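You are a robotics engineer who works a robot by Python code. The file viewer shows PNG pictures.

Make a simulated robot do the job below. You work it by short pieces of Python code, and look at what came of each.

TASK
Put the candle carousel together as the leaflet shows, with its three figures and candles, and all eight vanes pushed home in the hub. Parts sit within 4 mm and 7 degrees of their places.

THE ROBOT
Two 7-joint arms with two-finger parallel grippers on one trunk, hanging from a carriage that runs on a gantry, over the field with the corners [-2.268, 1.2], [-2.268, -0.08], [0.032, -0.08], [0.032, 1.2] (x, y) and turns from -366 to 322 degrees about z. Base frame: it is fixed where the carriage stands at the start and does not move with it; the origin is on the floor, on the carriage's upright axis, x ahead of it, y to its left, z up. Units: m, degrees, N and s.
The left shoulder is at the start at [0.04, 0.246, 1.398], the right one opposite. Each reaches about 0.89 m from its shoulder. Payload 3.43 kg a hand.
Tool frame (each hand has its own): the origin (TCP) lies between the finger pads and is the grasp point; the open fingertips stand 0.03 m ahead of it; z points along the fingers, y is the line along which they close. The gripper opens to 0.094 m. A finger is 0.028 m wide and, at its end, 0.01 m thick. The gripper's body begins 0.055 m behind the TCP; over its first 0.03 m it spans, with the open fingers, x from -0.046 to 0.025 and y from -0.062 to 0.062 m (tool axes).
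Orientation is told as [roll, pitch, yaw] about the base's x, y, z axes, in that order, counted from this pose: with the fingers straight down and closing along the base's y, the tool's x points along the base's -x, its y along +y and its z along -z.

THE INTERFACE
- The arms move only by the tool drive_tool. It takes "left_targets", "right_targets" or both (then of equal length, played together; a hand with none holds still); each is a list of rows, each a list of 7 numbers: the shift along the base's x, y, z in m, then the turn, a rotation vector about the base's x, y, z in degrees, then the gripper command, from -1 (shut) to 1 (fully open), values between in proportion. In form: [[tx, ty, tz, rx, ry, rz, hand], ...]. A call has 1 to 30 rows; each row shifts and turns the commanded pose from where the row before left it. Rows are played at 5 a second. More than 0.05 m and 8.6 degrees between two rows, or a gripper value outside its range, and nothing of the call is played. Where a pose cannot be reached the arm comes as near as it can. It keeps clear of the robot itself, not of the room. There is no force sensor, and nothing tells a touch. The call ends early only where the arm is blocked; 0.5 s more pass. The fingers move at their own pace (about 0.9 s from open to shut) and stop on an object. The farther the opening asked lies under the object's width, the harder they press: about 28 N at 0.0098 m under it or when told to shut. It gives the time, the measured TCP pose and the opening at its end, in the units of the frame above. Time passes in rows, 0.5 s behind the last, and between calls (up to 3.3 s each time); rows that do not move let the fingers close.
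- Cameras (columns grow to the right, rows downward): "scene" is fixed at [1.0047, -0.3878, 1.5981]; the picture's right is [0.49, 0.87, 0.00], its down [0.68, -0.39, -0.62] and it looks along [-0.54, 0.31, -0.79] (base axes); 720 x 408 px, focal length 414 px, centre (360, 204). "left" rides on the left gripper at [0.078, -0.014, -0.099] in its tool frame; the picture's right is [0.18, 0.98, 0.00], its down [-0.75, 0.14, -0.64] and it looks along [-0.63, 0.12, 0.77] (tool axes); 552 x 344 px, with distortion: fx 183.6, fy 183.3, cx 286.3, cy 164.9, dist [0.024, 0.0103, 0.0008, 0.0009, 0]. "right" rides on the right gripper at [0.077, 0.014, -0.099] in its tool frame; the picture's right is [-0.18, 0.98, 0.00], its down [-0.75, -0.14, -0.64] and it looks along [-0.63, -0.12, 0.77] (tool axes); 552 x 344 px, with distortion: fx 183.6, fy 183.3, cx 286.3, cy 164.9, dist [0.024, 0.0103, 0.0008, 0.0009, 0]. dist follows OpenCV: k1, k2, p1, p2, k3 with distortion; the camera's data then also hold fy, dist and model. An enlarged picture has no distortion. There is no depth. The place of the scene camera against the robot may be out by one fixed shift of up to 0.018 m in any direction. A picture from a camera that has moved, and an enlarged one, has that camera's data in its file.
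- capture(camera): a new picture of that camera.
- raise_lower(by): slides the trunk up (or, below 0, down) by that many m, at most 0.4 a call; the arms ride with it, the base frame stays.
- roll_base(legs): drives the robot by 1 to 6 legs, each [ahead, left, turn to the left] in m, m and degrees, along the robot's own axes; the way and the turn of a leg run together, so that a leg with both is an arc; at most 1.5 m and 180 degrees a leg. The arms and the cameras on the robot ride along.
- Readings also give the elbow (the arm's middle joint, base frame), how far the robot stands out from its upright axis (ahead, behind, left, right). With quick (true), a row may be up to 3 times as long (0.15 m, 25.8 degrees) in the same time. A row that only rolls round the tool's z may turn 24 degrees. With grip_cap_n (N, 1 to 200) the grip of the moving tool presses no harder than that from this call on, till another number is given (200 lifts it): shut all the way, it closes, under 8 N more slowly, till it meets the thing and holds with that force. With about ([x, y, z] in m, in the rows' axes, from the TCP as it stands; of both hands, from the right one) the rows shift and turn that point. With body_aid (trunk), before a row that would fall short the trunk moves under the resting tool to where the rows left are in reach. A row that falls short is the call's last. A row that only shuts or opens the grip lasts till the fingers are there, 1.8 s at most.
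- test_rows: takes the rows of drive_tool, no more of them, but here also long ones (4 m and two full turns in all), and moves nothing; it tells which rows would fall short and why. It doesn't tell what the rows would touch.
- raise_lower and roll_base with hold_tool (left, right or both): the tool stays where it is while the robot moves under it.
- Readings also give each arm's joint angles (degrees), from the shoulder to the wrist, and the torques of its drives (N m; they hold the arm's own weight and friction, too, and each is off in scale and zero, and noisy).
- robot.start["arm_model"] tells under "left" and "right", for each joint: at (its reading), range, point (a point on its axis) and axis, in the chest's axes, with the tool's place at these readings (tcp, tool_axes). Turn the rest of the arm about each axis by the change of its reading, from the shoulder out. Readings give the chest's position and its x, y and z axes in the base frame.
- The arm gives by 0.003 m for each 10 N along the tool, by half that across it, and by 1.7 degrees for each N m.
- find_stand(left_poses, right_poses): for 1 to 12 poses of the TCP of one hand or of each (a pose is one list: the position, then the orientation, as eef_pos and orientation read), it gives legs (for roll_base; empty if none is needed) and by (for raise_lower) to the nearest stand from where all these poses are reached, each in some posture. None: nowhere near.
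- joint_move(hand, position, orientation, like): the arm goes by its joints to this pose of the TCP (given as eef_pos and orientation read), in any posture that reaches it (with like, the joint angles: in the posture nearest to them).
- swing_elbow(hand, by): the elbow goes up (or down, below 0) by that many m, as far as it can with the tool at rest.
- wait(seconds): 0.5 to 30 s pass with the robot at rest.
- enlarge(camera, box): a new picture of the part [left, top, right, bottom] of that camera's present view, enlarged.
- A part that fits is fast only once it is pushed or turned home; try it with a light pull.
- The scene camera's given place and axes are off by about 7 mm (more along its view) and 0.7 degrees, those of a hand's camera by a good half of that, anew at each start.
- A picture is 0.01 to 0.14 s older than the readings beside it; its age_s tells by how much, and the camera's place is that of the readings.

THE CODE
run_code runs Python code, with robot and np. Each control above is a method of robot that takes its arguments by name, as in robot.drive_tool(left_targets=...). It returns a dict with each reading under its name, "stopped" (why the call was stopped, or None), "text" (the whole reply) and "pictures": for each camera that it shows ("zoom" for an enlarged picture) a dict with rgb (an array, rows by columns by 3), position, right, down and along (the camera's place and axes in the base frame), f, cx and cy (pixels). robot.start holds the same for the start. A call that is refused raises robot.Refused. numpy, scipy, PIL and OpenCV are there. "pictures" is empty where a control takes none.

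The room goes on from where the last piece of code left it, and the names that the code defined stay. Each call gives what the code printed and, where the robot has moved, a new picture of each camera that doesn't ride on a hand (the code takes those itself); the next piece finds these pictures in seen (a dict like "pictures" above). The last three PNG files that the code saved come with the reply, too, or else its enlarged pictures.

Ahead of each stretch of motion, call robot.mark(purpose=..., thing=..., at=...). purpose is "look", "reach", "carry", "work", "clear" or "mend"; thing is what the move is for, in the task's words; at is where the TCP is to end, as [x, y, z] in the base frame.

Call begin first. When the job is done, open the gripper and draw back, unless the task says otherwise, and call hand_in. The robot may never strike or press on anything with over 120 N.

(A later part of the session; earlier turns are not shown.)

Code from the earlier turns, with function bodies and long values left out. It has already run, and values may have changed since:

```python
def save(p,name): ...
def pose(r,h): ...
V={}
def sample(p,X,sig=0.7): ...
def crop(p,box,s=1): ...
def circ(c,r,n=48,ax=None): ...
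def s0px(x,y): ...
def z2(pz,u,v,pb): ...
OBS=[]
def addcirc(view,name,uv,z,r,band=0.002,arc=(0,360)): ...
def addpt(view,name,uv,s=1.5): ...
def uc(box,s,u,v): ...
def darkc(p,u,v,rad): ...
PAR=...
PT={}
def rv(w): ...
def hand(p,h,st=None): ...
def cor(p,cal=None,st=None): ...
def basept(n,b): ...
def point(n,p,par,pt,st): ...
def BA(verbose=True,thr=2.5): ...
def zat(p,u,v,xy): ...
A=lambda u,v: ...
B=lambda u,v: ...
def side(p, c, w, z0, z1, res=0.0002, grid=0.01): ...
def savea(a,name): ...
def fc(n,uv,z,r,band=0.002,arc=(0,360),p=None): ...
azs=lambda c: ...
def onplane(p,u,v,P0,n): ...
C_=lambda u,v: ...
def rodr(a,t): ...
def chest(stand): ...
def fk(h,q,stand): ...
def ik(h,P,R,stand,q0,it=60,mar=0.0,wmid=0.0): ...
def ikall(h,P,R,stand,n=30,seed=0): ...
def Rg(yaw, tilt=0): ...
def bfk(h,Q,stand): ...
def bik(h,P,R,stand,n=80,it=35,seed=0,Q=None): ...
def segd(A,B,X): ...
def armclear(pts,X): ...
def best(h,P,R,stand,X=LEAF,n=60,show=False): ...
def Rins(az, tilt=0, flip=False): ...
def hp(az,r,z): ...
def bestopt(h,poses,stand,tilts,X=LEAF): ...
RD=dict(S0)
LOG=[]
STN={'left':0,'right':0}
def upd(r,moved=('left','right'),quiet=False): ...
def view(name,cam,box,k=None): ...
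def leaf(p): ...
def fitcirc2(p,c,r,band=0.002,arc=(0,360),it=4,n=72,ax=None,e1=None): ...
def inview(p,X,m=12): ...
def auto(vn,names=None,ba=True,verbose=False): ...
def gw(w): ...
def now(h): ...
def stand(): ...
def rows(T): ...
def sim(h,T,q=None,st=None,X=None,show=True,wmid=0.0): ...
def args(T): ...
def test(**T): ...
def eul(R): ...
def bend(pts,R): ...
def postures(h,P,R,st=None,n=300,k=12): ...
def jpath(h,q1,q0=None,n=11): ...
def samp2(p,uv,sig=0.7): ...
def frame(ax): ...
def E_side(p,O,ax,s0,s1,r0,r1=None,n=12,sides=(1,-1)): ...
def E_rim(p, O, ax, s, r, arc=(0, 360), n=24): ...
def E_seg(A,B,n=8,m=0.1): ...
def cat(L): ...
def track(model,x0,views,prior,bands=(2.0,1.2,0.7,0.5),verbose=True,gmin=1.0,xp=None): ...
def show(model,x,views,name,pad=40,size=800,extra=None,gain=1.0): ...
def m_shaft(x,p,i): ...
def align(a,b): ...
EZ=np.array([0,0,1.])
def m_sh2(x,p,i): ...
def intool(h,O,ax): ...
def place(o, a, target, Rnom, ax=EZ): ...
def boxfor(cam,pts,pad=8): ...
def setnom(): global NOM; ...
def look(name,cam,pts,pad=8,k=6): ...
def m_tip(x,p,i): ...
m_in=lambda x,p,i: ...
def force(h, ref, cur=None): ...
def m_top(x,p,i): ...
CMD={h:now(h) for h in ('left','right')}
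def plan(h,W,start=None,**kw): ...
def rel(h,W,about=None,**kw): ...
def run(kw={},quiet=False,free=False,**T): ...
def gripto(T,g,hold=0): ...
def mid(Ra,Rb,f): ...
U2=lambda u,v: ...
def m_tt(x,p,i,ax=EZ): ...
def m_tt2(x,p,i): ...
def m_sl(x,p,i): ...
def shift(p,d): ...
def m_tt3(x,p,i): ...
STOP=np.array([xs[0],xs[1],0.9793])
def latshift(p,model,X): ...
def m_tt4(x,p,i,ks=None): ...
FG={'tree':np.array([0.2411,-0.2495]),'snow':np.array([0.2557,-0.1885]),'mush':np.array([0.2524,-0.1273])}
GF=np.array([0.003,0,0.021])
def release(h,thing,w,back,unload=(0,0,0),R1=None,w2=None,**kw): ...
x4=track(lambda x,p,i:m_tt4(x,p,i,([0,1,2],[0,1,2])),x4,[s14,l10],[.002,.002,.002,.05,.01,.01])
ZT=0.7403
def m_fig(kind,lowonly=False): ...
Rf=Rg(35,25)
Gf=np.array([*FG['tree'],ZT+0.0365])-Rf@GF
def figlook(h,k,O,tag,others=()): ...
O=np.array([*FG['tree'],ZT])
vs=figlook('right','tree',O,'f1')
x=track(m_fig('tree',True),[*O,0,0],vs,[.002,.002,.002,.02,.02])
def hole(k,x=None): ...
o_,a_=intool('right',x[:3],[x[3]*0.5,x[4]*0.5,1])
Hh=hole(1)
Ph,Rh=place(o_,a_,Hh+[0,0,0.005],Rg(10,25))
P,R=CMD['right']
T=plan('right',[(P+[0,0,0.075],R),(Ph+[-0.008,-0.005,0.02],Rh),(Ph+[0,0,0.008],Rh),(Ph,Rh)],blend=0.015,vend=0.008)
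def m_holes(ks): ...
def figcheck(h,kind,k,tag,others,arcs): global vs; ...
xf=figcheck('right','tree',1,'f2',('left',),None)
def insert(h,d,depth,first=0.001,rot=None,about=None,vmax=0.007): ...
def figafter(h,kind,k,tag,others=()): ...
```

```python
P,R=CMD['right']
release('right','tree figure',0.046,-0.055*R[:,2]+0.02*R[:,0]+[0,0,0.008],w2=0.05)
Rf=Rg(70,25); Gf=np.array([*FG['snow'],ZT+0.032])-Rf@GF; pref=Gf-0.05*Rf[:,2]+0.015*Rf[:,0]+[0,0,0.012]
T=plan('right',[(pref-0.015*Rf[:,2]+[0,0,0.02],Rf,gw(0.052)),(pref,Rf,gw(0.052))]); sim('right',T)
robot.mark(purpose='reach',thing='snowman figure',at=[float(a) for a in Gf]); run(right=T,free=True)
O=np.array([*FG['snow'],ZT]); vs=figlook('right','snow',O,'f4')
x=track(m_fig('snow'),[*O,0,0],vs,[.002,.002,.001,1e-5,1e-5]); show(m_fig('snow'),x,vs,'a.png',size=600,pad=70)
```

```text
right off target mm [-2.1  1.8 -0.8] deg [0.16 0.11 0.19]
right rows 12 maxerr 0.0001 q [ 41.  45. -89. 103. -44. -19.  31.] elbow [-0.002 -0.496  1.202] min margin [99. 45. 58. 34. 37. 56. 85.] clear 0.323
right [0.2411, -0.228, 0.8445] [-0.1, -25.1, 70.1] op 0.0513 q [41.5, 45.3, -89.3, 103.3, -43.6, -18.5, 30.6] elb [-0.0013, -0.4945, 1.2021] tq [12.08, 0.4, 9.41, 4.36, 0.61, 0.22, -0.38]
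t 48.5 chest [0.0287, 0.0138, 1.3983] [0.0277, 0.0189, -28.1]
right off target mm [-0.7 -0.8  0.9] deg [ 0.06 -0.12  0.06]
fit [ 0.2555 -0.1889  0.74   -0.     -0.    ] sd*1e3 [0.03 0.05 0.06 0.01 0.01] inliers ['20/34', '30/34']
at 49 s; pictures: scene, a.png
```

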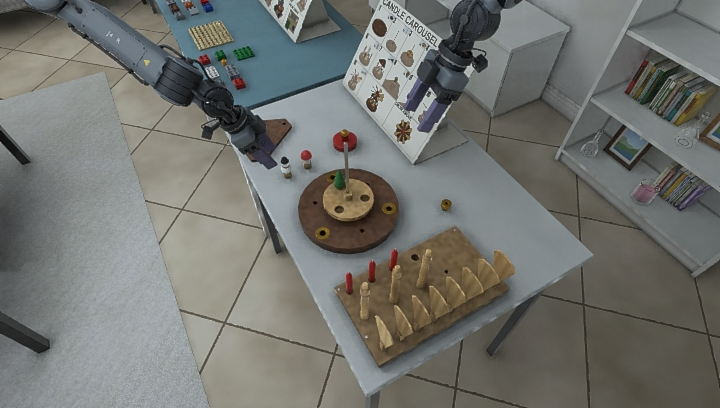

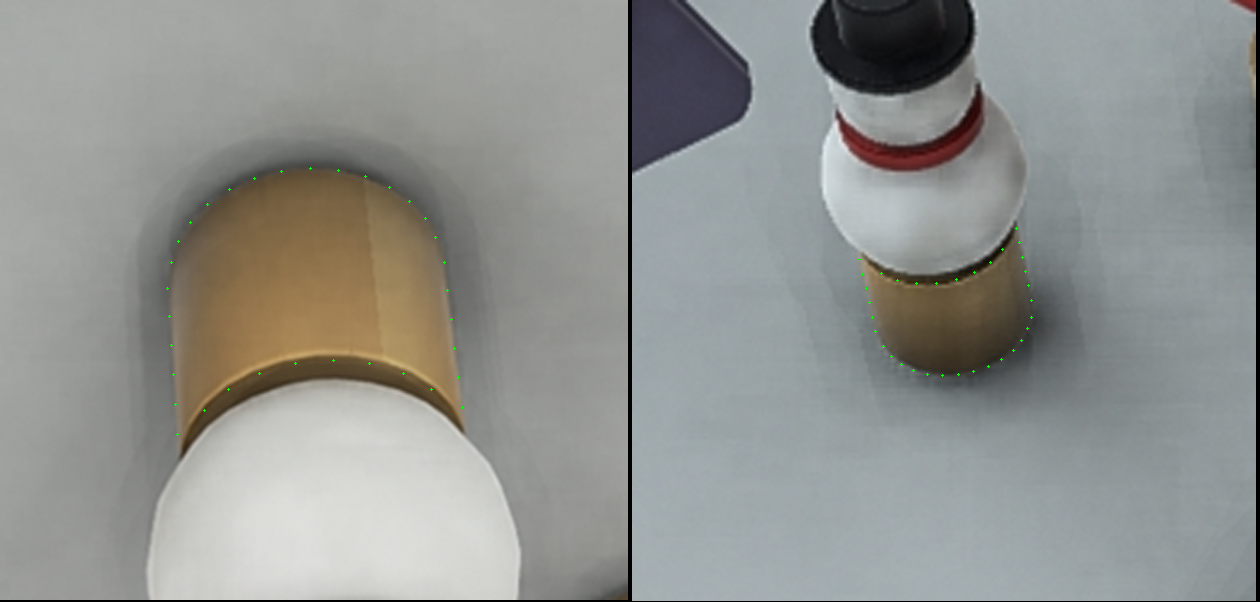

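```python
Gf=np.array([x[0],x[1],ZT+0.032])-Rf@GF
T=plan('right',[(Gf-0.02*Rf[:,2],Rf,gw(0.048)),(Gf,Rf,gw(0.045))],vend=0.007,blend=0.01); T=gripto(T,-1.0,1)
run(right=T); assert 0.022<RD['right_opening']<0.03
vs=figlook('right','snow',O,'f5'); x=track(m_fig('snow'),[*x[:3],0,0],vs,[.002,.002,.002,.02,.02]); show(m_fig('snow'),x,vs,'b.png',size=500,pad=70)
s16=look('s16','scene',circ((0.4433,-0.1028,0.796),0.06),5); l11=look('l11','left',circ((0.4433,-0.1028,0.796),0.06),5)
mm=lambda x,p,i:m_tt4(x,p,i,([0,2],[0,2])); x4=track(mm,x4,[s16,l11],[.001,.001,.0005,.05,.005,.005])
o_,a_=intool('right',x[:3],[x[3]*0.5,x[4]*0.5,1]); Hh=hole(2); print(Hh)
Ph,Rh=place(o_,a_,Hh+[0,0,0.005],Rg(105,25)); P,R=CMD['right']
T=plan('right',[(P+[0,-0.003,0.075],R),(Ph+[-0.03,-0.03,0.02],Rh),(Ph+[0,0,0.012],Rh),(Ph,Rh)],blend=0.015,vend=0.006)
for t in T: print((t[0]+t[1]@o_).round(3),end=' ')
sim('right',T); test(right=T); robot.mark(purpose='carry',thing='snowman figure',at=[float(a) for a in Ph-[0,0,0.016]])
run(right=T,free=True)
xf=figcheck('right','snow',2,'f6',('left',),None)
```

```text
right [0.2546, -0.1945, 0.791] [0.1, -25.1, 70.0] op 0.0264 q [38.8, 36.9, -92.2, 92.9, -38.2, -18.6, 27.3] elb [0.0249, -0.4648, 1.1738] tq [13.62, -0.5, 8.87, 4.54, 0.46, 0.41, -0.38]
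t 50.7 chest [0.0287, 0.0139, 1.3983] [0.0277, 0.0189, -28.1]
right off target mm [ 1.2  0.2 -1.6] deg [0.12 0.05 0.04]
fit [ 0.2555 -0.1888  0.7408 -0.0136 -0.0213] sd*1e3 [0.04 0.06 0.07 2.35 2.37] inliers ['33/34', '21/34']
fit [ 0.4434 -0.102   0.796   1.0442  0.0012  0.0006] sd*1e3 [0.05 0.05 0.12 1.25 4.64 1.45] inliers ['29/36', '27/36']
[ 0.4638 -0.1376  0.796 ]
[ 0.254 -0.189  0.742] [ 0.254 -0.189  0.751] [ 0.254 -0.19   0.772] [ 0.255 -0.192  0.806] [ 0.283 -0.188  0.818] [ 0.318 -0.183  0.819] [ 0.353 -0.178  0.819] [ 0.388 -0.174  0.82 ] [ 0.417 -0.17   0.821] [ 0.439 -0.161  0.819] [ 0.453 -0.148  0.816] [ 0.463 -0.139  0.812] [ 0.464 -0.138  0.804] [ 0.464 -0.138  0.801] right rows 13 maxerr 0.0001 q [  62.  -12. -104.   28.  -63.   18.   -2.] elbow [ 0.244 -0.269  1.237] min margin [105.  11.  43.  26.  19.  93. 137.] clear 0.393
test: every row is in reach
right [0.4674, -0.1398, 0.8509] [0.1, -24.3, 105.0] op 0.0264 q [61.5, -11.7, -103.2, 28.1, -63.2, 17.1, -2.1] elb [0.2458, -0.2669, 1.2345] tq [21.83, -4.58, 6.56, 1.08, 0.09, 0.34, -0.35]
t 53.7 chest [0.0288, 0.014, 1.3986] [0.0277, 0.0189, -28.1]
right off target mm [ 1.   2.4 -0.4] deg [-0.05 -0.18  0.04]
fit [-0.001 -0.   ] sd*1e3 [0.03 0.02] inliers ['19/24']
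fit [-0.0002  0.    ] sd*1e3 [0.08 0.07] inliers ['21/24']
fit [-0.0001  0.0003] sd*1e3 [0.07 0.06] inliers ['20/24']
fit [ 0.4652 -0.1357  0.8005 -0.0045 -0.0005] sd*1e3 [0.03 0.05 0.04 2.16 2.35] inliers ['30/34', '18/34', '26/34']
pred [ 0.465  -0.1353  0.8006] hole [ 0.4638 -0.1376  0.796 ] to go mm [-1.4  -1.89 -4.46]
at 54 s; pictures: scene, b.png, a.png
```

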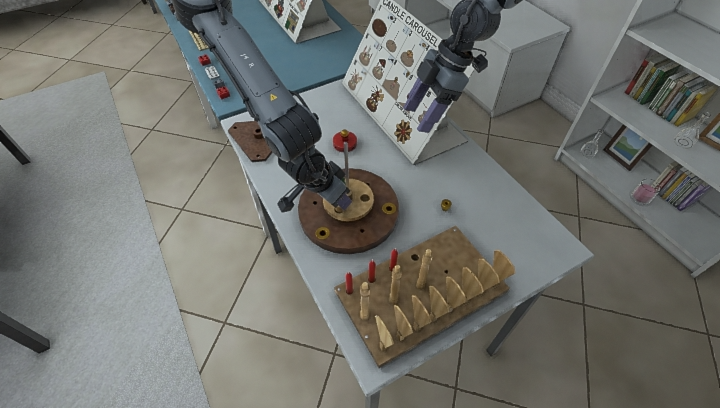

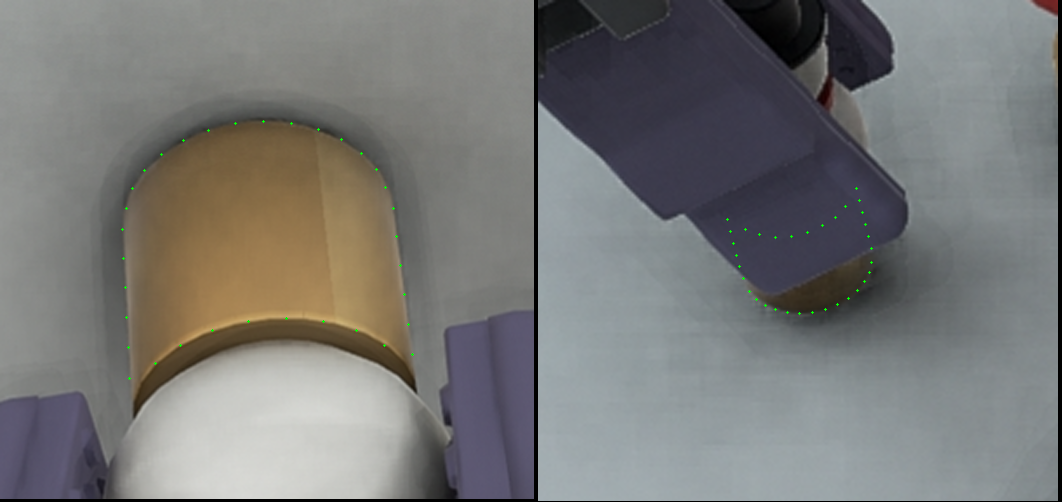

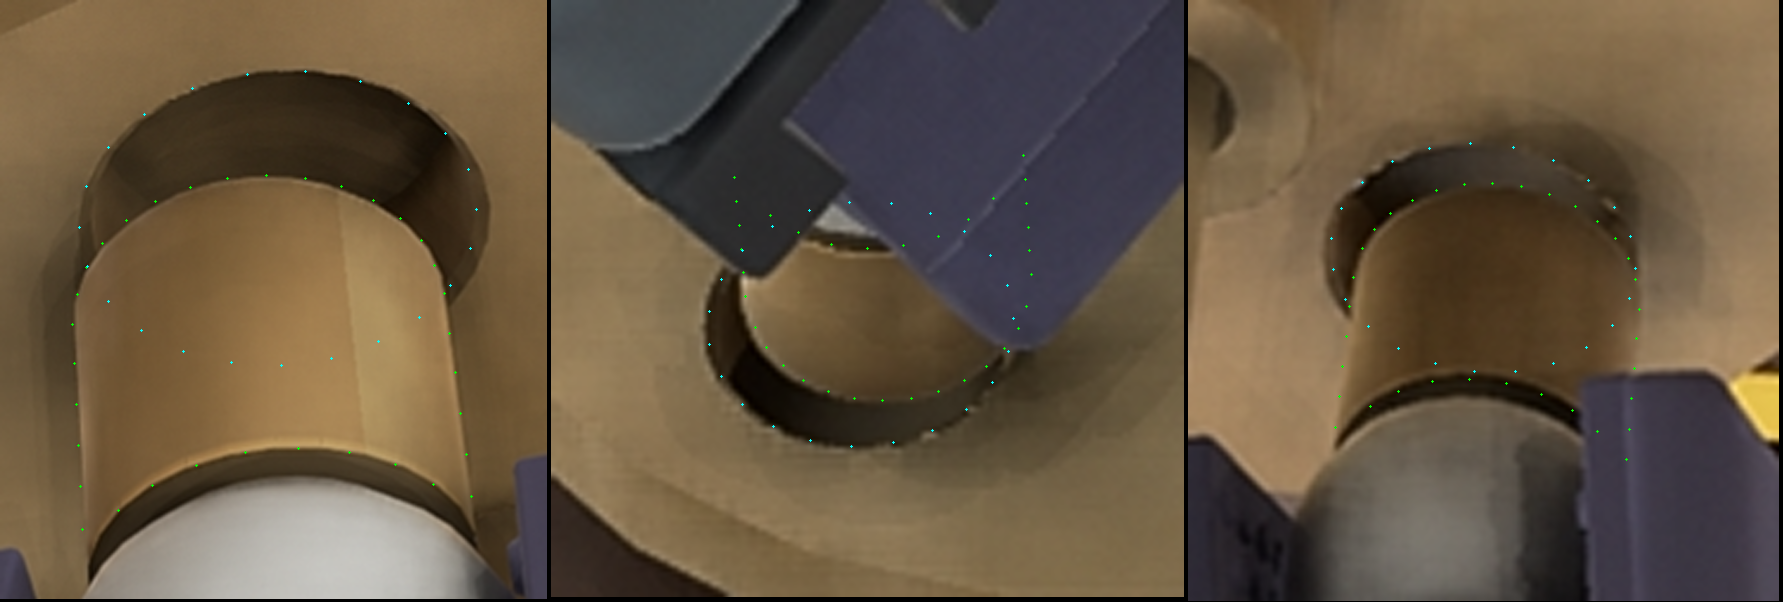

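```python
test(right=rel('right',[([-0.0016,-0.0019,-0.0165],None)]))
insert('right',[-0.0016,-0.0019,-0.0045],0.0115)
figafter('right','snow',2,'f7',('left',))
```

```text
test: every row is in reach
right [0.4652, -0.1437, 0.8367] [0.2, -24.3, 104.9] op 0.0264 q [61.2, -14.1, -111.7, 24.4, -58.9, 24.6, 0.8] elb [0.2452, -0.2547, 1.2324] tq [21.19, -4.68, 5.17, 0.21, 0.14, 0.17, -0.38]
t 54.9 chest [0.0288, 0.0138, 1.3981] [0.0277, 0.0189, -28.1]
right off target mm [ 0.1 -0.3  1.5] deg [-0.06 -0.04 -0.03]
force [-0.3  0.7  2.7]
fit [ 0.4632 -0.1397  0.7859  0.0002  0.0435] sd*1e3 [0.09 0.22 0.04 4.34 7.61] inliers ['10/24', '14/24', '20/24']
from hole mm [ -0.66  -2.15 -10.11]
at 55 s; pictures: scene, a.png
```

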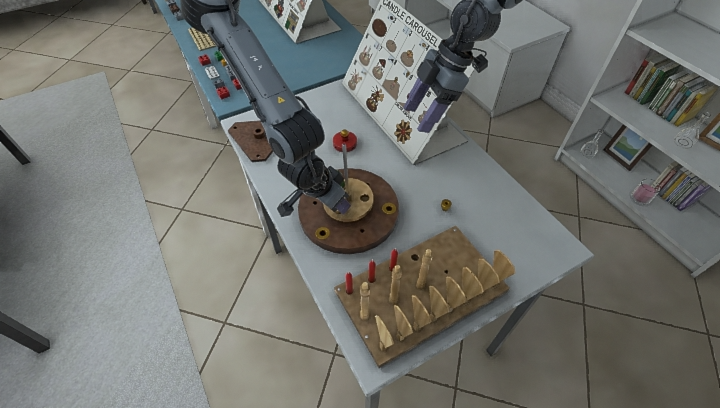

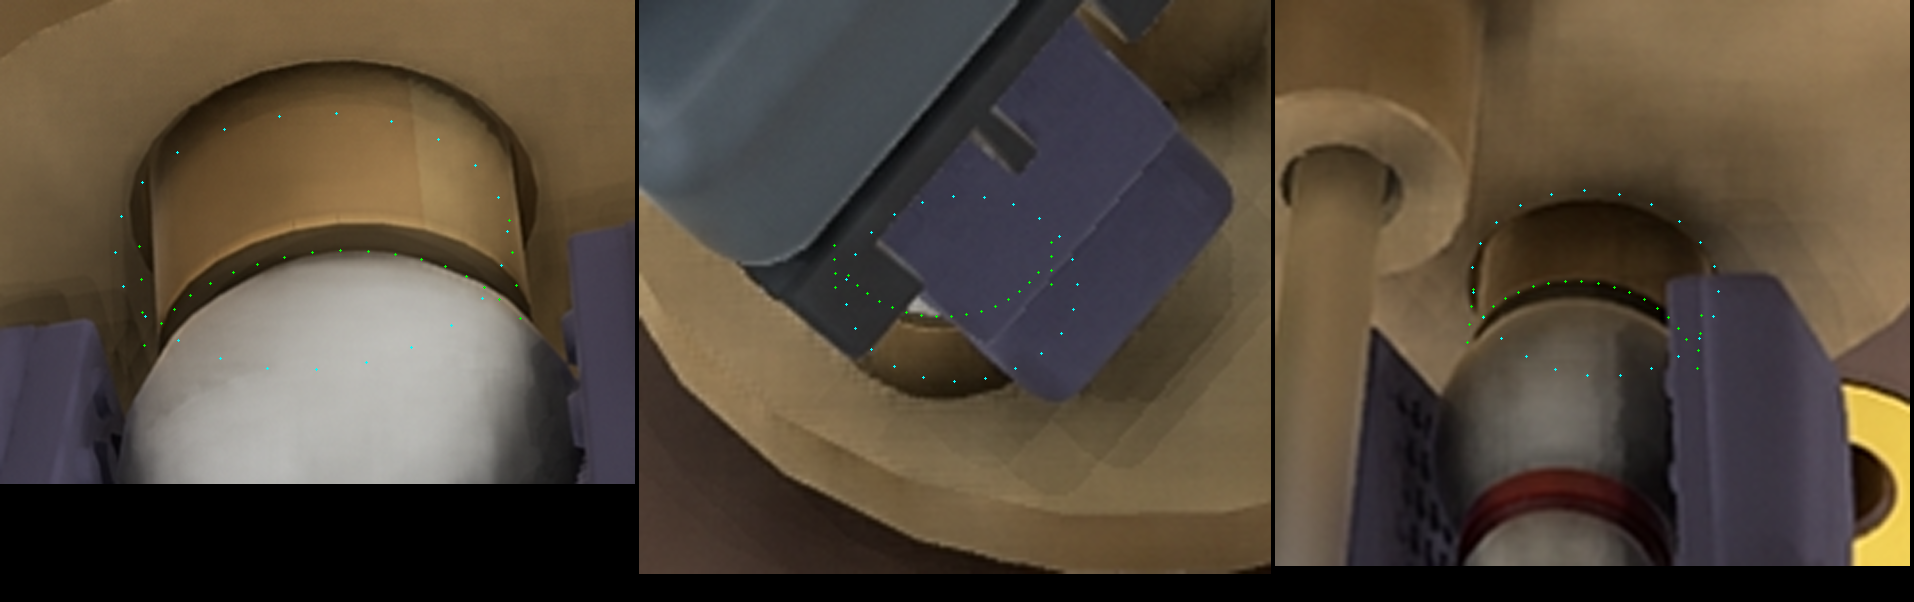

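```python
P,R=CMD['right']; Rpark=np.array([0.14,-0.19,0.94]); RR=Rg(22,22)
T=[(P,R,-1.0),(P+[0,0.0008,0.001],R,-1.0),(P+[0,0.0008,0.001],R,gw(0.044))]
T+=plan('right',[(P-0.06*R[:,2]+0.03*R[:,0]+[0,0,0.01],R,gw(0.05)),(Rpark,RR,gw(0.07))],start=T[-1][:2],g0=T[-1][2],blend=0.025)[1:]
sim('right',T); test(right=T); robot.mark(purpose='clear',thing='snowman figure',at=[float(a) for a in Rpark]); run(right=T,free=True)
disc=circ((0.4433,-0.1028,0.77),0.12)
s17=look('s17','scene',np.vstack([disc,STOP]),5); l12=look('l12','left',disc,10,5); r5=look('r5','right',np.vstack([disc,STOP]),10,5)
auto('s17',['cupA','cupB','cupC'],ba=False); auto('l12',['cupA','cupB','cupC'],ba=False); auto('r5',['cupA','cupB','cupC'],ba=False)
save(s17,'a.png'); save(l12,'b.png'); save(r5,'c.png')
```

```text
right rows 18 maxerr 0.0001 q [ 30.  59. -93. 138. -23. -59.  67.] elbow [-0.096 -0.512  1.225] min margin [96.  9. 35.  6. 20. 56. 99.] clear 0.386
test: every row is in reach
right [0.1393, -0.1903, 0.9401] [0.4, -21.8, 21.9] op 0.0691 q [29.0, 59.8, -91.6, 138.0, -24.8, -58.4, 68.1] elb [-0.0975, -0.5098, 1.2248] tq [5.91, 2.22, 4.91, 6.36, 0.78, 0.22, -0.39]
t 59.3 chest [0.0283, 0.0141, 1.3993] [0.0277, 0.0189, -28.1]
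right off target mm [-0.7 -0.3  0.1] deg [0.27 0.32 0.05]
s17 cupA[-0.4  0.2] cupB[-0.5  0.2]
l12 cupB[-0.3 -1.1] cupC[-0.4 -1.3]
r5
at 59 s; pictures: scene, a.png, b.png, c.png
```

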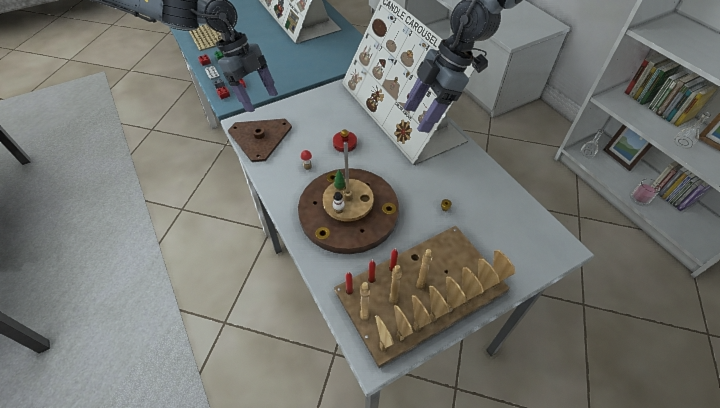

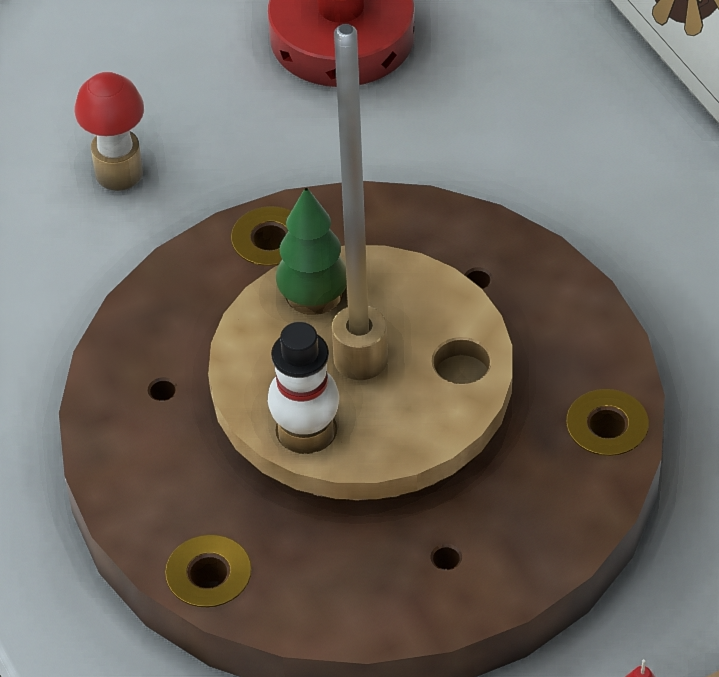

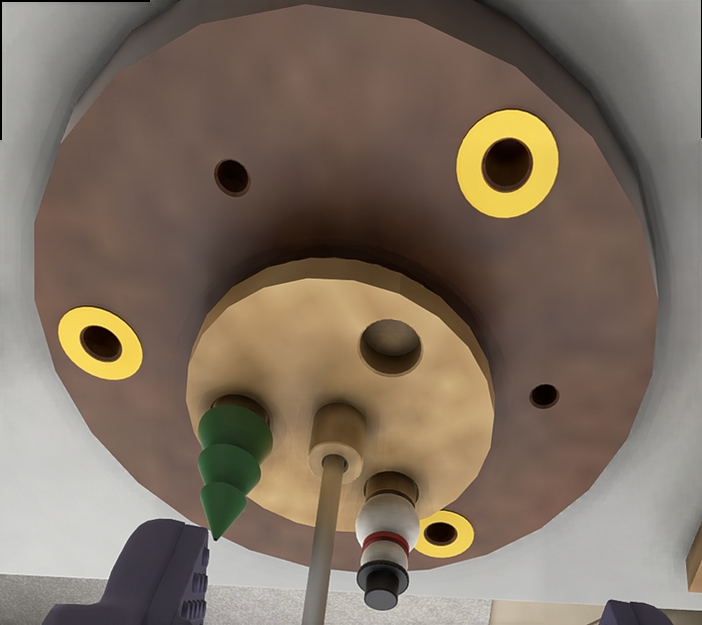

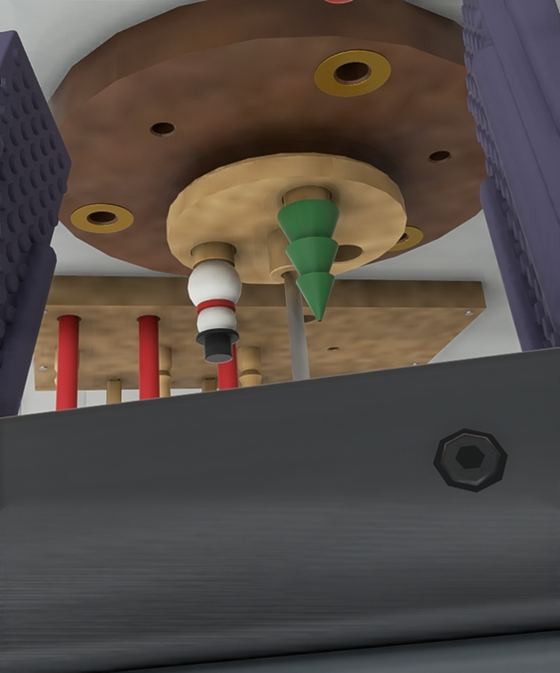

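```python
OBS[:]=[o for o in OBS if o[0] not in('l12','s17','l10','s14','r5')]
_upd=upd
def upd(r,moved=('left','right'),quiet=False):
    _upd(r,moved,quiet)
    for h in ('left','right'):
        if h not in moved: STN[h]+=1
def E_circ(c,r,n=32,ax=EZ):
    e1,e2,ax=frame(ax); th=np.arange(n)*2*np.pi/n; return np.array(c)+r*(np.cos(th)[:,None]*e1+np.sin(th)[:,None]*e2),-np.sin(th)[:,None]*e1+np.cos(th)[:,None]*e2
BASE=PAR['base'].copy()
def m_base(b,names=('cupA','cupB','cupC','hA','hB','hC')):
    return cat([E_circ(basept(n,b),0.017 if n[0]=='c' else 0.0057,40 if n[0]=='c' else 12) for n in names])
def pin(p,edges,bands=(2.5,1.5,0.8,0.5),sp=0.0008,sr=0.0018,verbose=True):
    if p['cam']=='scene': return p
    c=p['rd'][p['cam']][0]
    def m(x,q,i):
        X,Tn=edges(q); Q=rv(x[3:]); return (X-c-x[:3])@Q+c,Tn@Q
    x=track(m,np.zeros(6),[p],[sp]*3+[sr]*3,bands=bands,verbose=verbose); Q=rv(x[3:]); q=dict(p)
    q.update(position=c+x[:3]+Q@(p['position']-c),right=Q@p['right'],down=Q@p['down'],along=Q@p['along'],dpose=x); return q
def fitbase(p,names=('cupA','cupB','cupC')):
    x=track(lambda x,p,i: m_base(np.concatenate([x[:2],[BASE[2],x[2]],BASE[4:]]),names),[BASE[0],BASE[1],BASE[3]],[p],[.001,.001,.01]); return x
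B0=fitbase(cor(V['s0'])); print('base moved',(fitbase(s17)-B0)*1e3)
l12=pin(cor(V['l12']),lambda q:m_base(BASE)); r5=pin(cor(V['r5']),lambda q:m_base(BASE))
mm=lambda x,p,i:m_tt4(x,p,i,([0],[0]))
y=track(lambda x,p,i:E_rim(p,x,EZ,0,0.012,(-100,100),24),hole(0),[s17,l12],[.001,.001,.001]); print(hole(0)); Hm=y
Rf=Rg(-100,25); Gf=np.array([*FG['mush'],ZT+0.043])-Rf@GF; pref=Gf-0.05*Rf[:,2]+0.015*Rf[:,0]+[0,0,0.012]
T=plan('left',[(pref-0.04*Rf[:,2]+[0,0,0.02],Rf,gw(0.055)),(pref,Rf,gw(0.055))]); o=sim('left',T); test(left=T)
for t,a in zip(T,o): print(t[0].round(3),(t[0]+t[1]@[0.078,-0.014,-0.099]).round(3),a[0].round(0),a[2][3].round(2))
```

```text
fit [ 0.4432 -0.1025 -1.1382] sd*1e3 [0.04 0.03 0.36] inliers ['108/120']
fit [ 0.4428 -0.1026 -1.1365] sd*1e3 [0.04 0.03 0.35] inliers ['106/120']
base moved [-0.3908 -0.1385  1.6619]
fit [ 0.0002  0.0005 -0.      0.0018 -0.0004 -0.0005] sd*1e3 [0.22 0.14 0.21 0.66 0.66 0.37] inliers ['140/156']
fit [-0.0008 -0.0004 -0.0007 -0.0017  0.0012  0.0004] sd*1e3 [0.19 0.24 0.28 0.54 0.59 0.55] inliers ['131/156']
fit [ 0.4642 -0.067   0.7962] sd*1e3 [0.06 0.05 0.08] inliers ['19/24', '15/24']
[ 0.464  -0.0666  0.796 ]
left rows 12 maxerr 0.0001 q [  54.   32. -116.  112.  -22.  -40.   69.] elbow [0.461 0.236 1.209] min margin [88. 55. 31. 16. 37. 73. 97.] clear 0.138
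test: every row is in reach
[0.484 0.056 1.034] [0.49  0.169 1.091] [  83.   72. -107.  123.  -48.   -4.   63.] [0.44 0.43 1.37]
[0.477 0.052 1.031] [0.483 0.165 1.087] [  82.   72. -107.  124.  -47.   -6.   64.] [0.44 0.43 1.37]
[0.461 0.042 1.021] [0.466 0.156 1.078] [  81.   70. -108.  125.  -45.   -9.   65.] [0.45 0.42 1.37]
[0.434 0.027 1.006] [0.44  0.14  1.063] [  78.   67. -109.  127.  -43.  -14.   67.] [0.46 0.4  1.36]
[0.406 0.011 0.991] [0.412 0.124 1.048] [  75.   63. -110.  128.  -40.  -19.   69.] [0.47 0.38 1.34]
[ 0.378 -0.005  0.975] [0.384 0.108 1.032] [  72.   58. -111.  128.  -38.  -24.   71.] [0.48 0.36 1.33]
[ 0.35  -0.021  0.96 ] [0.356 0.093 1.016] [  69.   53. -112.  128.  -36.  -29.   72.] [0.48 0.34 1.31]
[ 0.322 -0.037  0.944] [0.327 0.077 1.001] [  66.   48. -113.  127.  -34.  -34.   74.] [0.48 0.31 1.29]
[ 0.294 -0.053  0.928] [0.299 0.061 0.985] [  62.   43. -113.  125.  -32.  -38.   75.] [0.48 0.29 1.26]
[ 0.267 -0.069  0.911] [0.273 0.045 0.967] [  59.   37. -114.  122.  -30.  -42.   75.] [0.48 0.26 1.24]
[ 0.261 -0.079  0.881] [0.267 0.034 0.938] [  56.   34. -115.  117.  -26.  -41.   71.] [0.47 0.25 1.22]
[ 0.26  -0.085  0.862] [0.266 0.028 0.919] [  54.   32. -116.  113.  -23.  -40.   69.] [0.46 0.24 1.21]
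[ 0.259 -0.087  0.855] [0.265 0.026 0.911] [  54.   32. -116.  112.  -22.  -40.   69.] [0.46 0.24 1.21]
at 59 s; pictures: scene
```

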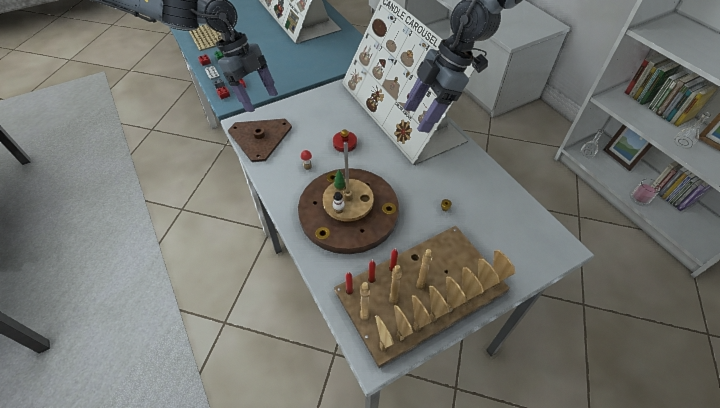

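```python
def updbase(p,names=('cupA','cupB','cupC')):
    x=fitbase(p,names)-B0; print('base moved mm/mrad',(x*1e3).round(2)); BASE[:2]=PAR['base'][:2]+x[:2]; BASE[3]=PAR['base'][3]+x[2]
updbase(s17)
robot.mark(purpose='reach',thing='mushroom figure',at=[float(a) for a in Gf]); run(left=T,free=True)
O=np.array([*FG['mush'],ZT]); vs=figlook('left','mush',O,'f8')
x=track(m_fig('mush'),[*O,0,0],vs,[.002,.002,.001,1e-5,1e-5]); show(m_fig('mush'),x,vs,'a.png',size=600,pad=70)
```

```text
fit [ 0.4428 -0.1026 -1.1365] sd*1e3 [0.04 0.03 0.35] inliers ['106/120']
base moved mm/mrad [-0.39 -0.14  1.66]
left [0.2593, -0.0875, 0.856] [-0.2, -24.9, -100.0] op 0.0548 q [54.7, 31.1, -116.5, 111.8, -22.8, -39.8, 69.8] elb [0.4591, 0.2353, 1.2139] tq [10.63, 1.23, 7.31, 5.88, 0.8, -0.05, 0.19]
t 62.3 chest [0.0289, 0.0148, 1.3981] [0.0277, 0.0189, -28.1]
left off target mm [-0.1 -0.3  1.4] deg [ 0.13  0.16 -0.08]
fit [ 0.2519 -0.1278  0.7406  0.     -0.    ] sd*1e3 [0.02 0.04 0.05 0.01 0.01] inliers ['35/48', '34/48']
at 62 s; pictures: scene, a.png
```

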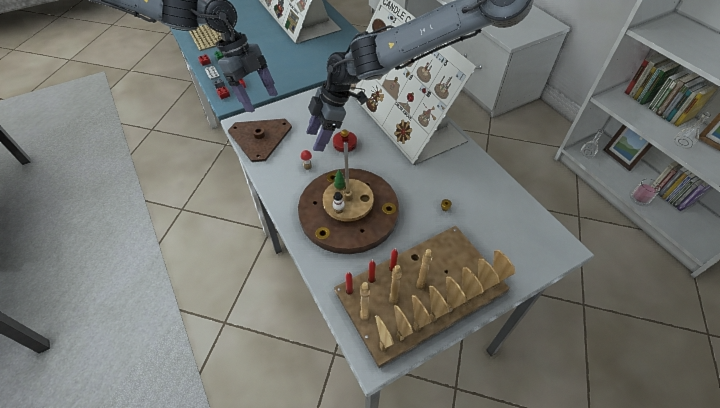

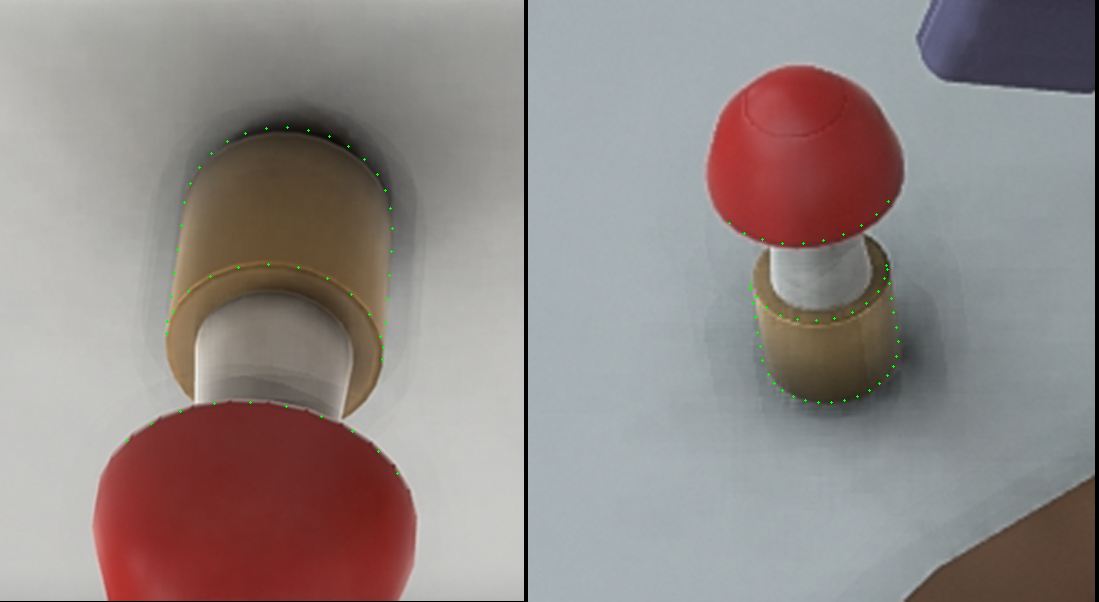

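```python
Gf=np.array([x[0],x[1],ZT+0.0425])-Rf@GF
T=plan('left',[(Gf-0.02*Rf[:,2],Rf,gw(0.05)),(Gf,Rf,gw(0.048))],vend=0.007,blend=0.01); T=gripto(T,-1.0,1)
run(left=T); assert 0.022<RD['left_opening']<0.033
vs=figlook('left','mush',O,'f9'); x=track(m_fig('mush',True),[*x[:3],0,0],vs,[.002,.002,.002,.02,.02]); show(m_fig('mush',True),x,vs,'b.png',size=500,pad=70)
o_,a_=intool('left',x[:3],[x[3]*0.5,x[4]*0.5,1]); Hh=Hm; x4[:2]+=(Hm-hole(0))[:2]
Ph,Rh=place(o_,a_,Hh+[0,0,0.005],Rg(-115,25)); P,R=CMD['left']
T=plan('left',[(P+[0,0.003,0.085],R),(Ph+[-0.075,0.025,0.028],Rh),(Ph+[0,0.002,0.028],Rh),(Ph,Rh)],blend=0.012,vend=0.005)
for t in T: print((t[0]+t[1]@o_).round(3),end=' ')
sim('left',T); test(left=T); robot.mark(purpose='carry',thing='mushroom figure',at=[float(a) for a in Ph-[0,0,0.016]])
run(left=T,free=True)
def figcheck(h,kind,Hh,tag,others=()):
    global vs
    P,R=now(h); O=P+R@o_; ax=R@a_; pts=np.vstack([circ(Hh,0.022),circ(O+[0,0,0.03],0.02)])
    vs=[look(tag+c[0],c,pts,6) for c in (h,'scene')+tuple(others)]
    vs=[pin(p,lambda q:E_rim(q,Hh,EZ,0,0.0122,(-100,100),30),bands=(1.5,0.8,0.4)) for p in vs]; m=m_fig(kind,True)
    x=track(m,[*O,ax[0],ax[1]],vs,[.002,.002,.002,.02,.02],bands=(1.5,1.0,0.6,0.4)); print('pred',O,'hole',Hh,'to go mm',((Hh-x[:3])*1e3).round(2))
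    show(m,x,vs,'a.png',size=600,pad=30,extra=circ(Hh,0.0122,24)); return x
xf=figcheck('left','mush',Hm,'f10')
```

```text
left [0.2518, -0.1219, 0.8042] [-0.2, -24.9, -99.9] op 0.0293 q [50.2, 23.1, -116.6, 98.9, -19.2, -36.3, 67.4] elb [0.4436, 0.1969, 1.179] tq [10.59, -1.26, 7.75, 5.53, 0.78, -0.09, 0.24]
t 65.2 chest [0.0289, 0.0148, 1.3978] [0.0277, 0.0189, -28.1]
left off target mm [-1.1 -0.2  1.1] deg [0.13 0.16 0.02]
fit [ 0.251  -0.1274  0.741  -0.0178 -0.0711] sd*1e3 [0.04 0.06 0.06 2.42 2.94] inliers ['20/38', '27/38']
[ 0.252 -0.127  0.74 ] [ 0.252 -0.127  0.749] [ 0.252 -0.126  0.772] [ 0.252 -0.125  0.809] [ 0.275 -0.111  0.826] [ 0.308 -0.091  0.827] [ 0.34  -0.071  0.828] [ 0.371 -0.053  0.829] [ 0.401 -0.046  0.829] [ 0.427 -0.054  0.829] [ 0.448 -0.06   0.829] [ 0.463 -0.065  0.824] [ 0.464 -0.066  0.812] [ 0.464 -0.067  0.804] [ 0.464 -0.067  0.801] left rows 14 maxerr 0.0001 q [  68.   41. -114.   92.  -31.   -0.   48.] elbow [0.495 0.271 1.281] min margin [100.  47.  31.  30.  51.  74.  96.] clear 0.133
test: every row is in reach
left [0.4675, -0.06, 0.8646] [-0.3, -26.8, -114.7] op 0.0293 q [67.9, 40.7, -114.4, 92.4, -30.7, -0.6, 49.1] elb [0.4981, 0.2683, 1.2812] tq [15.28, 2.34, 9.26, 2.54, 0.93, 0.16, 0.12]
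t 68.4 chest [0.0281, 0.0158, 1.3968] [0.0277, 0.0189, -28.1]
left off target mm [-0.  -0.1  0.4] deg [ 0.15 -0.14  0.17]
fit [ 0.0002  0.0003 -0.0013 -0.0001 -0.0005  0.    ] sd*1e3 [0.13 0.22 0.24 1.75 1.72 1.8 ] inliers ['24/30']
fit [ 0.4632 -0.0678  0.8016  0.0111  0.0491] sd*1e3 [0.03 0.05 0.06 2.   2.24] inliers ['35/38', '26/38']
pred [ 0.4643 -0.067   0.8016] hole [ 0.4642 -0.067   0.7962] to go mm [ 0.92  0.82 -5.41]
at 68 s; pictures: scene, b.png, a.png
```

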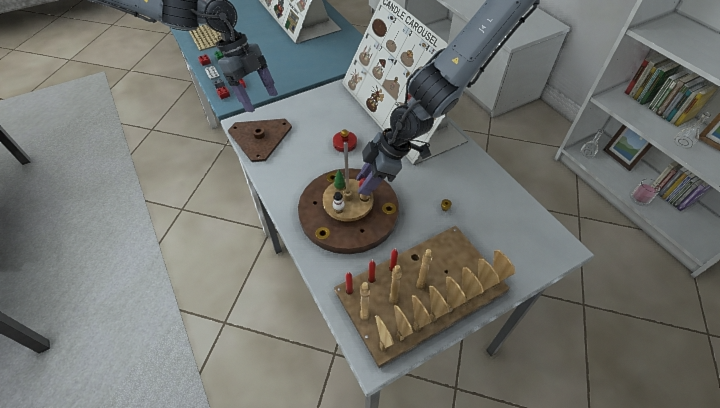

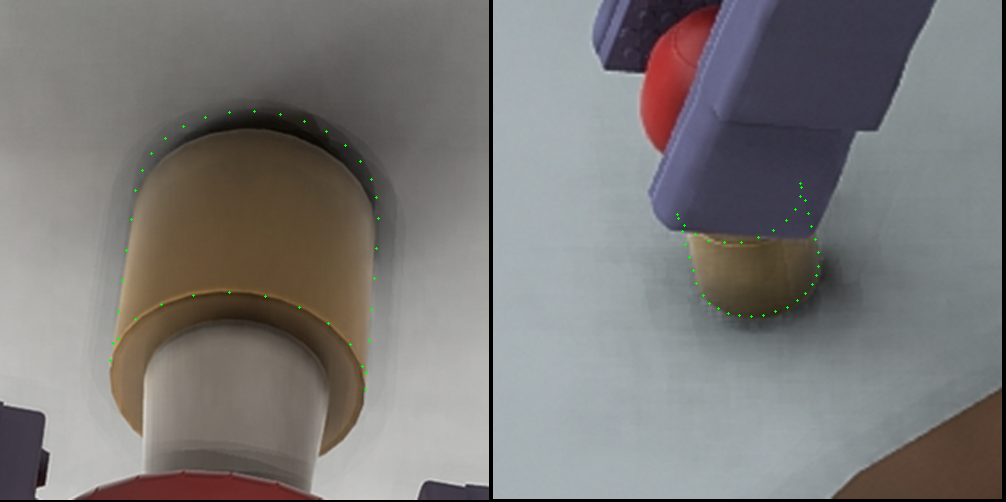

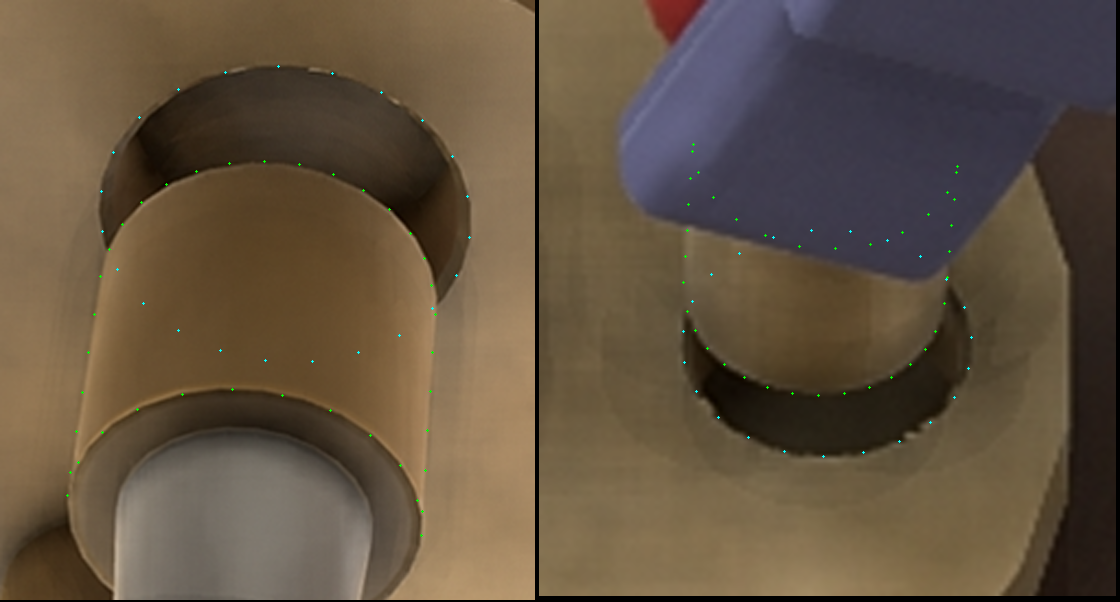

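```python
def straight(x,f=1.0): return np.degrees([x[4]*f,-x[3]*f,0])
insert('left',Hm-xf[:3],0.0112,first=0.0025,rot=straight(xf,0.8),about=xf[:3])
pts=np.vstack([circ(Hm,0.022),circ(Hm+[0,0,0.03],0.02)]); vs=[look('f11'+c[0],c,pts,6) for c in ('left','scene')]
m=lambda x,p,i: cat([E_rim(p,x[:3],EZ,0.0198,0.011,(-80,80),16)])
x=track(m,Hm-[0,0,0.011],vs,[.001,.001,.003]); print((x-Hm)*1e3); show(m,x,vs,'a.png',size=600,pad=50,extra=circ(Hm,0.0122,24))
```

```text
left [0.4668, -0.0613, 0.849] [-0.8, -25.1, -114.4] op 0.0292 q [66.7, 38.4, -114.6, 89.4, -31.2, -1.2, 49.1] elb [0.4938, 0.2576, 1.2719] tq [15.03, 3.07, 9.18, 1.63, 0.81, 0.21, 0.06]
t 69.9 chest [0.028, 0.0158, 1.3969] [0.0277, 0.0189, -28.1]
left off target mm [-1.1  0.3  1. ] deg [-0.42  0.11  0.2 ]
force [-0.8 -0.6  0.4]
fit [ 0.4636 -0.0678  0.7829] sd*1e3 [0.05 0.1  0.11] inliers ['16/16', '8/16']
[ -0.5833  -0.7598 -13.3297]
at 70 s; pictures: scene, a.png
```

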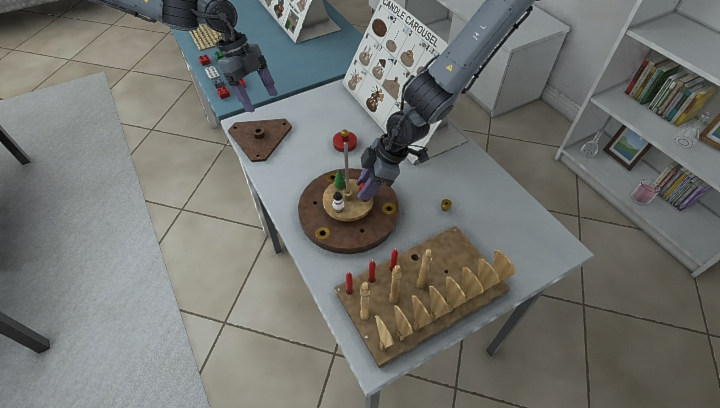

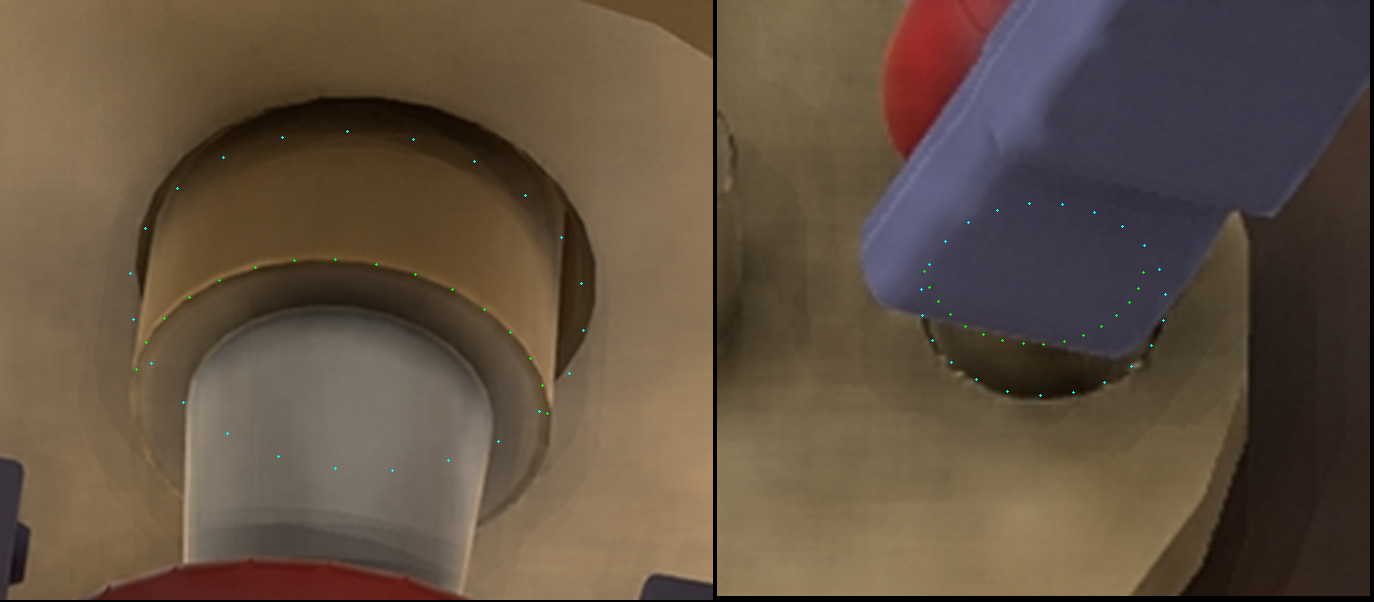

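```python
P,R=CMD['left']; Rp=Rg(-45,12)
PIL=[np.array([0.712,y]) for y in (-0.2101,-0.14,-0.07)]
T=[(P,R,-1.0),(P,R,gw(0.046))]
T+=plan('left',[(P-0.06*R[:,2]+0.025*R[:,0]+[0,0,0.005],R,gw(0.05)),((0.6,-0.02,1.02),mid(R,Rp,0.7),gw(0.045))],start=T[-1][:2],g0=T[-1][2],blend=0.025)[1:]
sim('left',T); test(left=T); robot.mark(purpose='clear',thing='mushroom figure',at=[0.6,-0.02,1.02]); run(left=T,free=True)
Gp=np.array([*PIL[2],0.888])
robot.mark(purpose='reach',thing='pillar',at=[float(a) for a in Gp])
z0=RD['left_eef_pos'][2]; r=robot.raise_lower(by=-0.06); upd(r)
for h in CMD: CMD[h]=(CMD[h][0]+[0,0,-0.06],CMD[h][1]); print(h,(pose(RD,h)[0]-CMD[h][0])*1e3)
prep=Gp-0.035*Rp[:,2]+0.03*Rp[:,0]+[0,0,0.02]
T=plan('left',[(prep,Rp,gw(0.042))]); sim('left',T); test(left=T); run(left=T,free=True)
def m_pil(parts='top'):
    # x[:3]: centre of the lower shoulder
    def m(x,p,i):
        O=x[:3]; ax=np.array([x[3],x[4],1.]); L=[E_side(p,O,ax,0.002,0.012,0.009,n=5),E_rim(p,O,ax,0.0,0.009,(-75,75),12),E_side(p,O,ax,0.05,0.075,0.0085,n=8)]
        if 'top' in parts: L+=[E_side(p,O,ax,0.116,0.128,0.009,n=6),E_rim(p,O,ax,0.145,0.0042,(100,260),8),E_side(p,O,ax,0.134,0.142,0.005,n=4)]
        if 'peg' in parts: L+=[E_side(p,O,ax,-0.0135,-0.009,0.005,n=4)]
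        return cat(L)
    return m
O=np.array([*PIL[2],0.7615]); pts=np.vstack([circ(O,0.03),O+[0,0,0.15],PT['rh']]); vs=[look('p1'+c[0],c,pts,8) for c in ('left','scene')]
x=track(m_pil(),[*O,0,0],vs,[.002,.002,.001,.01,.01]); show(m_pil(),x,vs,'a.png',size=900,pad=40)
```

```text
left rows 12 maxerr 0.0001 q [  84.   49. -104.   98.  -57.   -7.   99.] elbow [0.505 0.309 1.365] min margin [ 86.  61.  32.  43.  27. 108.  73.] clear 0.190
test: every row is in reach
left [0.5983, -0.0187, 1.0215] [-2.0, -15.5, -65.3] op 0.0453 q [84.6, 49.9, -103.8, 99.3, -57.1, -7.3, 99.7] elb [0.5036, 0.3096, 1.365] tq [16.86, 1.38, 11.22, 0.81, 0.73, -0.08, 0.12]
t 73.8 chest [0.0287, 0.0144, 1.3961] [0.0277, 0.0189, -28.1]
left off target mm [-1.7  1.3  1.5] deg [0.03 0.05 0.09]
left [0.5983, -0.0197, 0.9627] [-2.0, -15.5, -65.2] op 0.0453 q [84.7, 49.7, -104.2, 99.2, -56.6, -7.3, 99.7] elb [0.5043, 0.3111, 1.3094] tq [16.96, 0.63, 10.4, 0.17, 0.74, -0.11, 0.08]
right [0.1389, -0.1915, 0.8824] [0.3, -21.9, 22.0] op 0.0691 q [29.5, 59.8, -91.6, 138.2, -25.5, -58.4, 68.9] elb [-0.0972, -0.51, 1.166] tq [5.77, 1.87, 4.97, 6.04, 0.75, 0.2, -0.4]
t 75.1 chest [0.0287, 0.0143, 1.3374] [0.0277, 0.0189, -28.1]
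left [-1.19 -0.09  2.25]
right [-0.89 -1.41  2.37]
left rows 6 maxerr 0.0001 q [  82.   36. -104.   73.  -60.   -5.  111.] elbow [0.517 0.23  1.292] min margin [ 85.  59.  43.  47.  24. 108.  61.] clear 0.241
test: every row is in reach
left [0.6852, -0.0444, 0.9379] [-0.1, -12.1, -44.8] op 0.042 q [81.6, 36.1, -102.0, 73.2, -60.5, -5.9, 110.1] elb [0.516, 0.2324, 1.2877] tq [20.14, 1.81, 10.22, -0.22, 0.53, -0.24, 0.18]
t 76.8 chest [0.0286, 0.0144, 1.3374] [0.0277, 0.0189, -28.1]
left off target mm [-0.9 -0.3  1.9] deg [-0.14 -0.    0.18]
fit [ 0.7127 -0.0705  0.7632 -0.0008  0.0008] sd*1e3 [0.04 0.04 0.05 0.42 0.4 ] inliers ['52/66', '56/66']
at 77 s; pictures: scene, a.png
```

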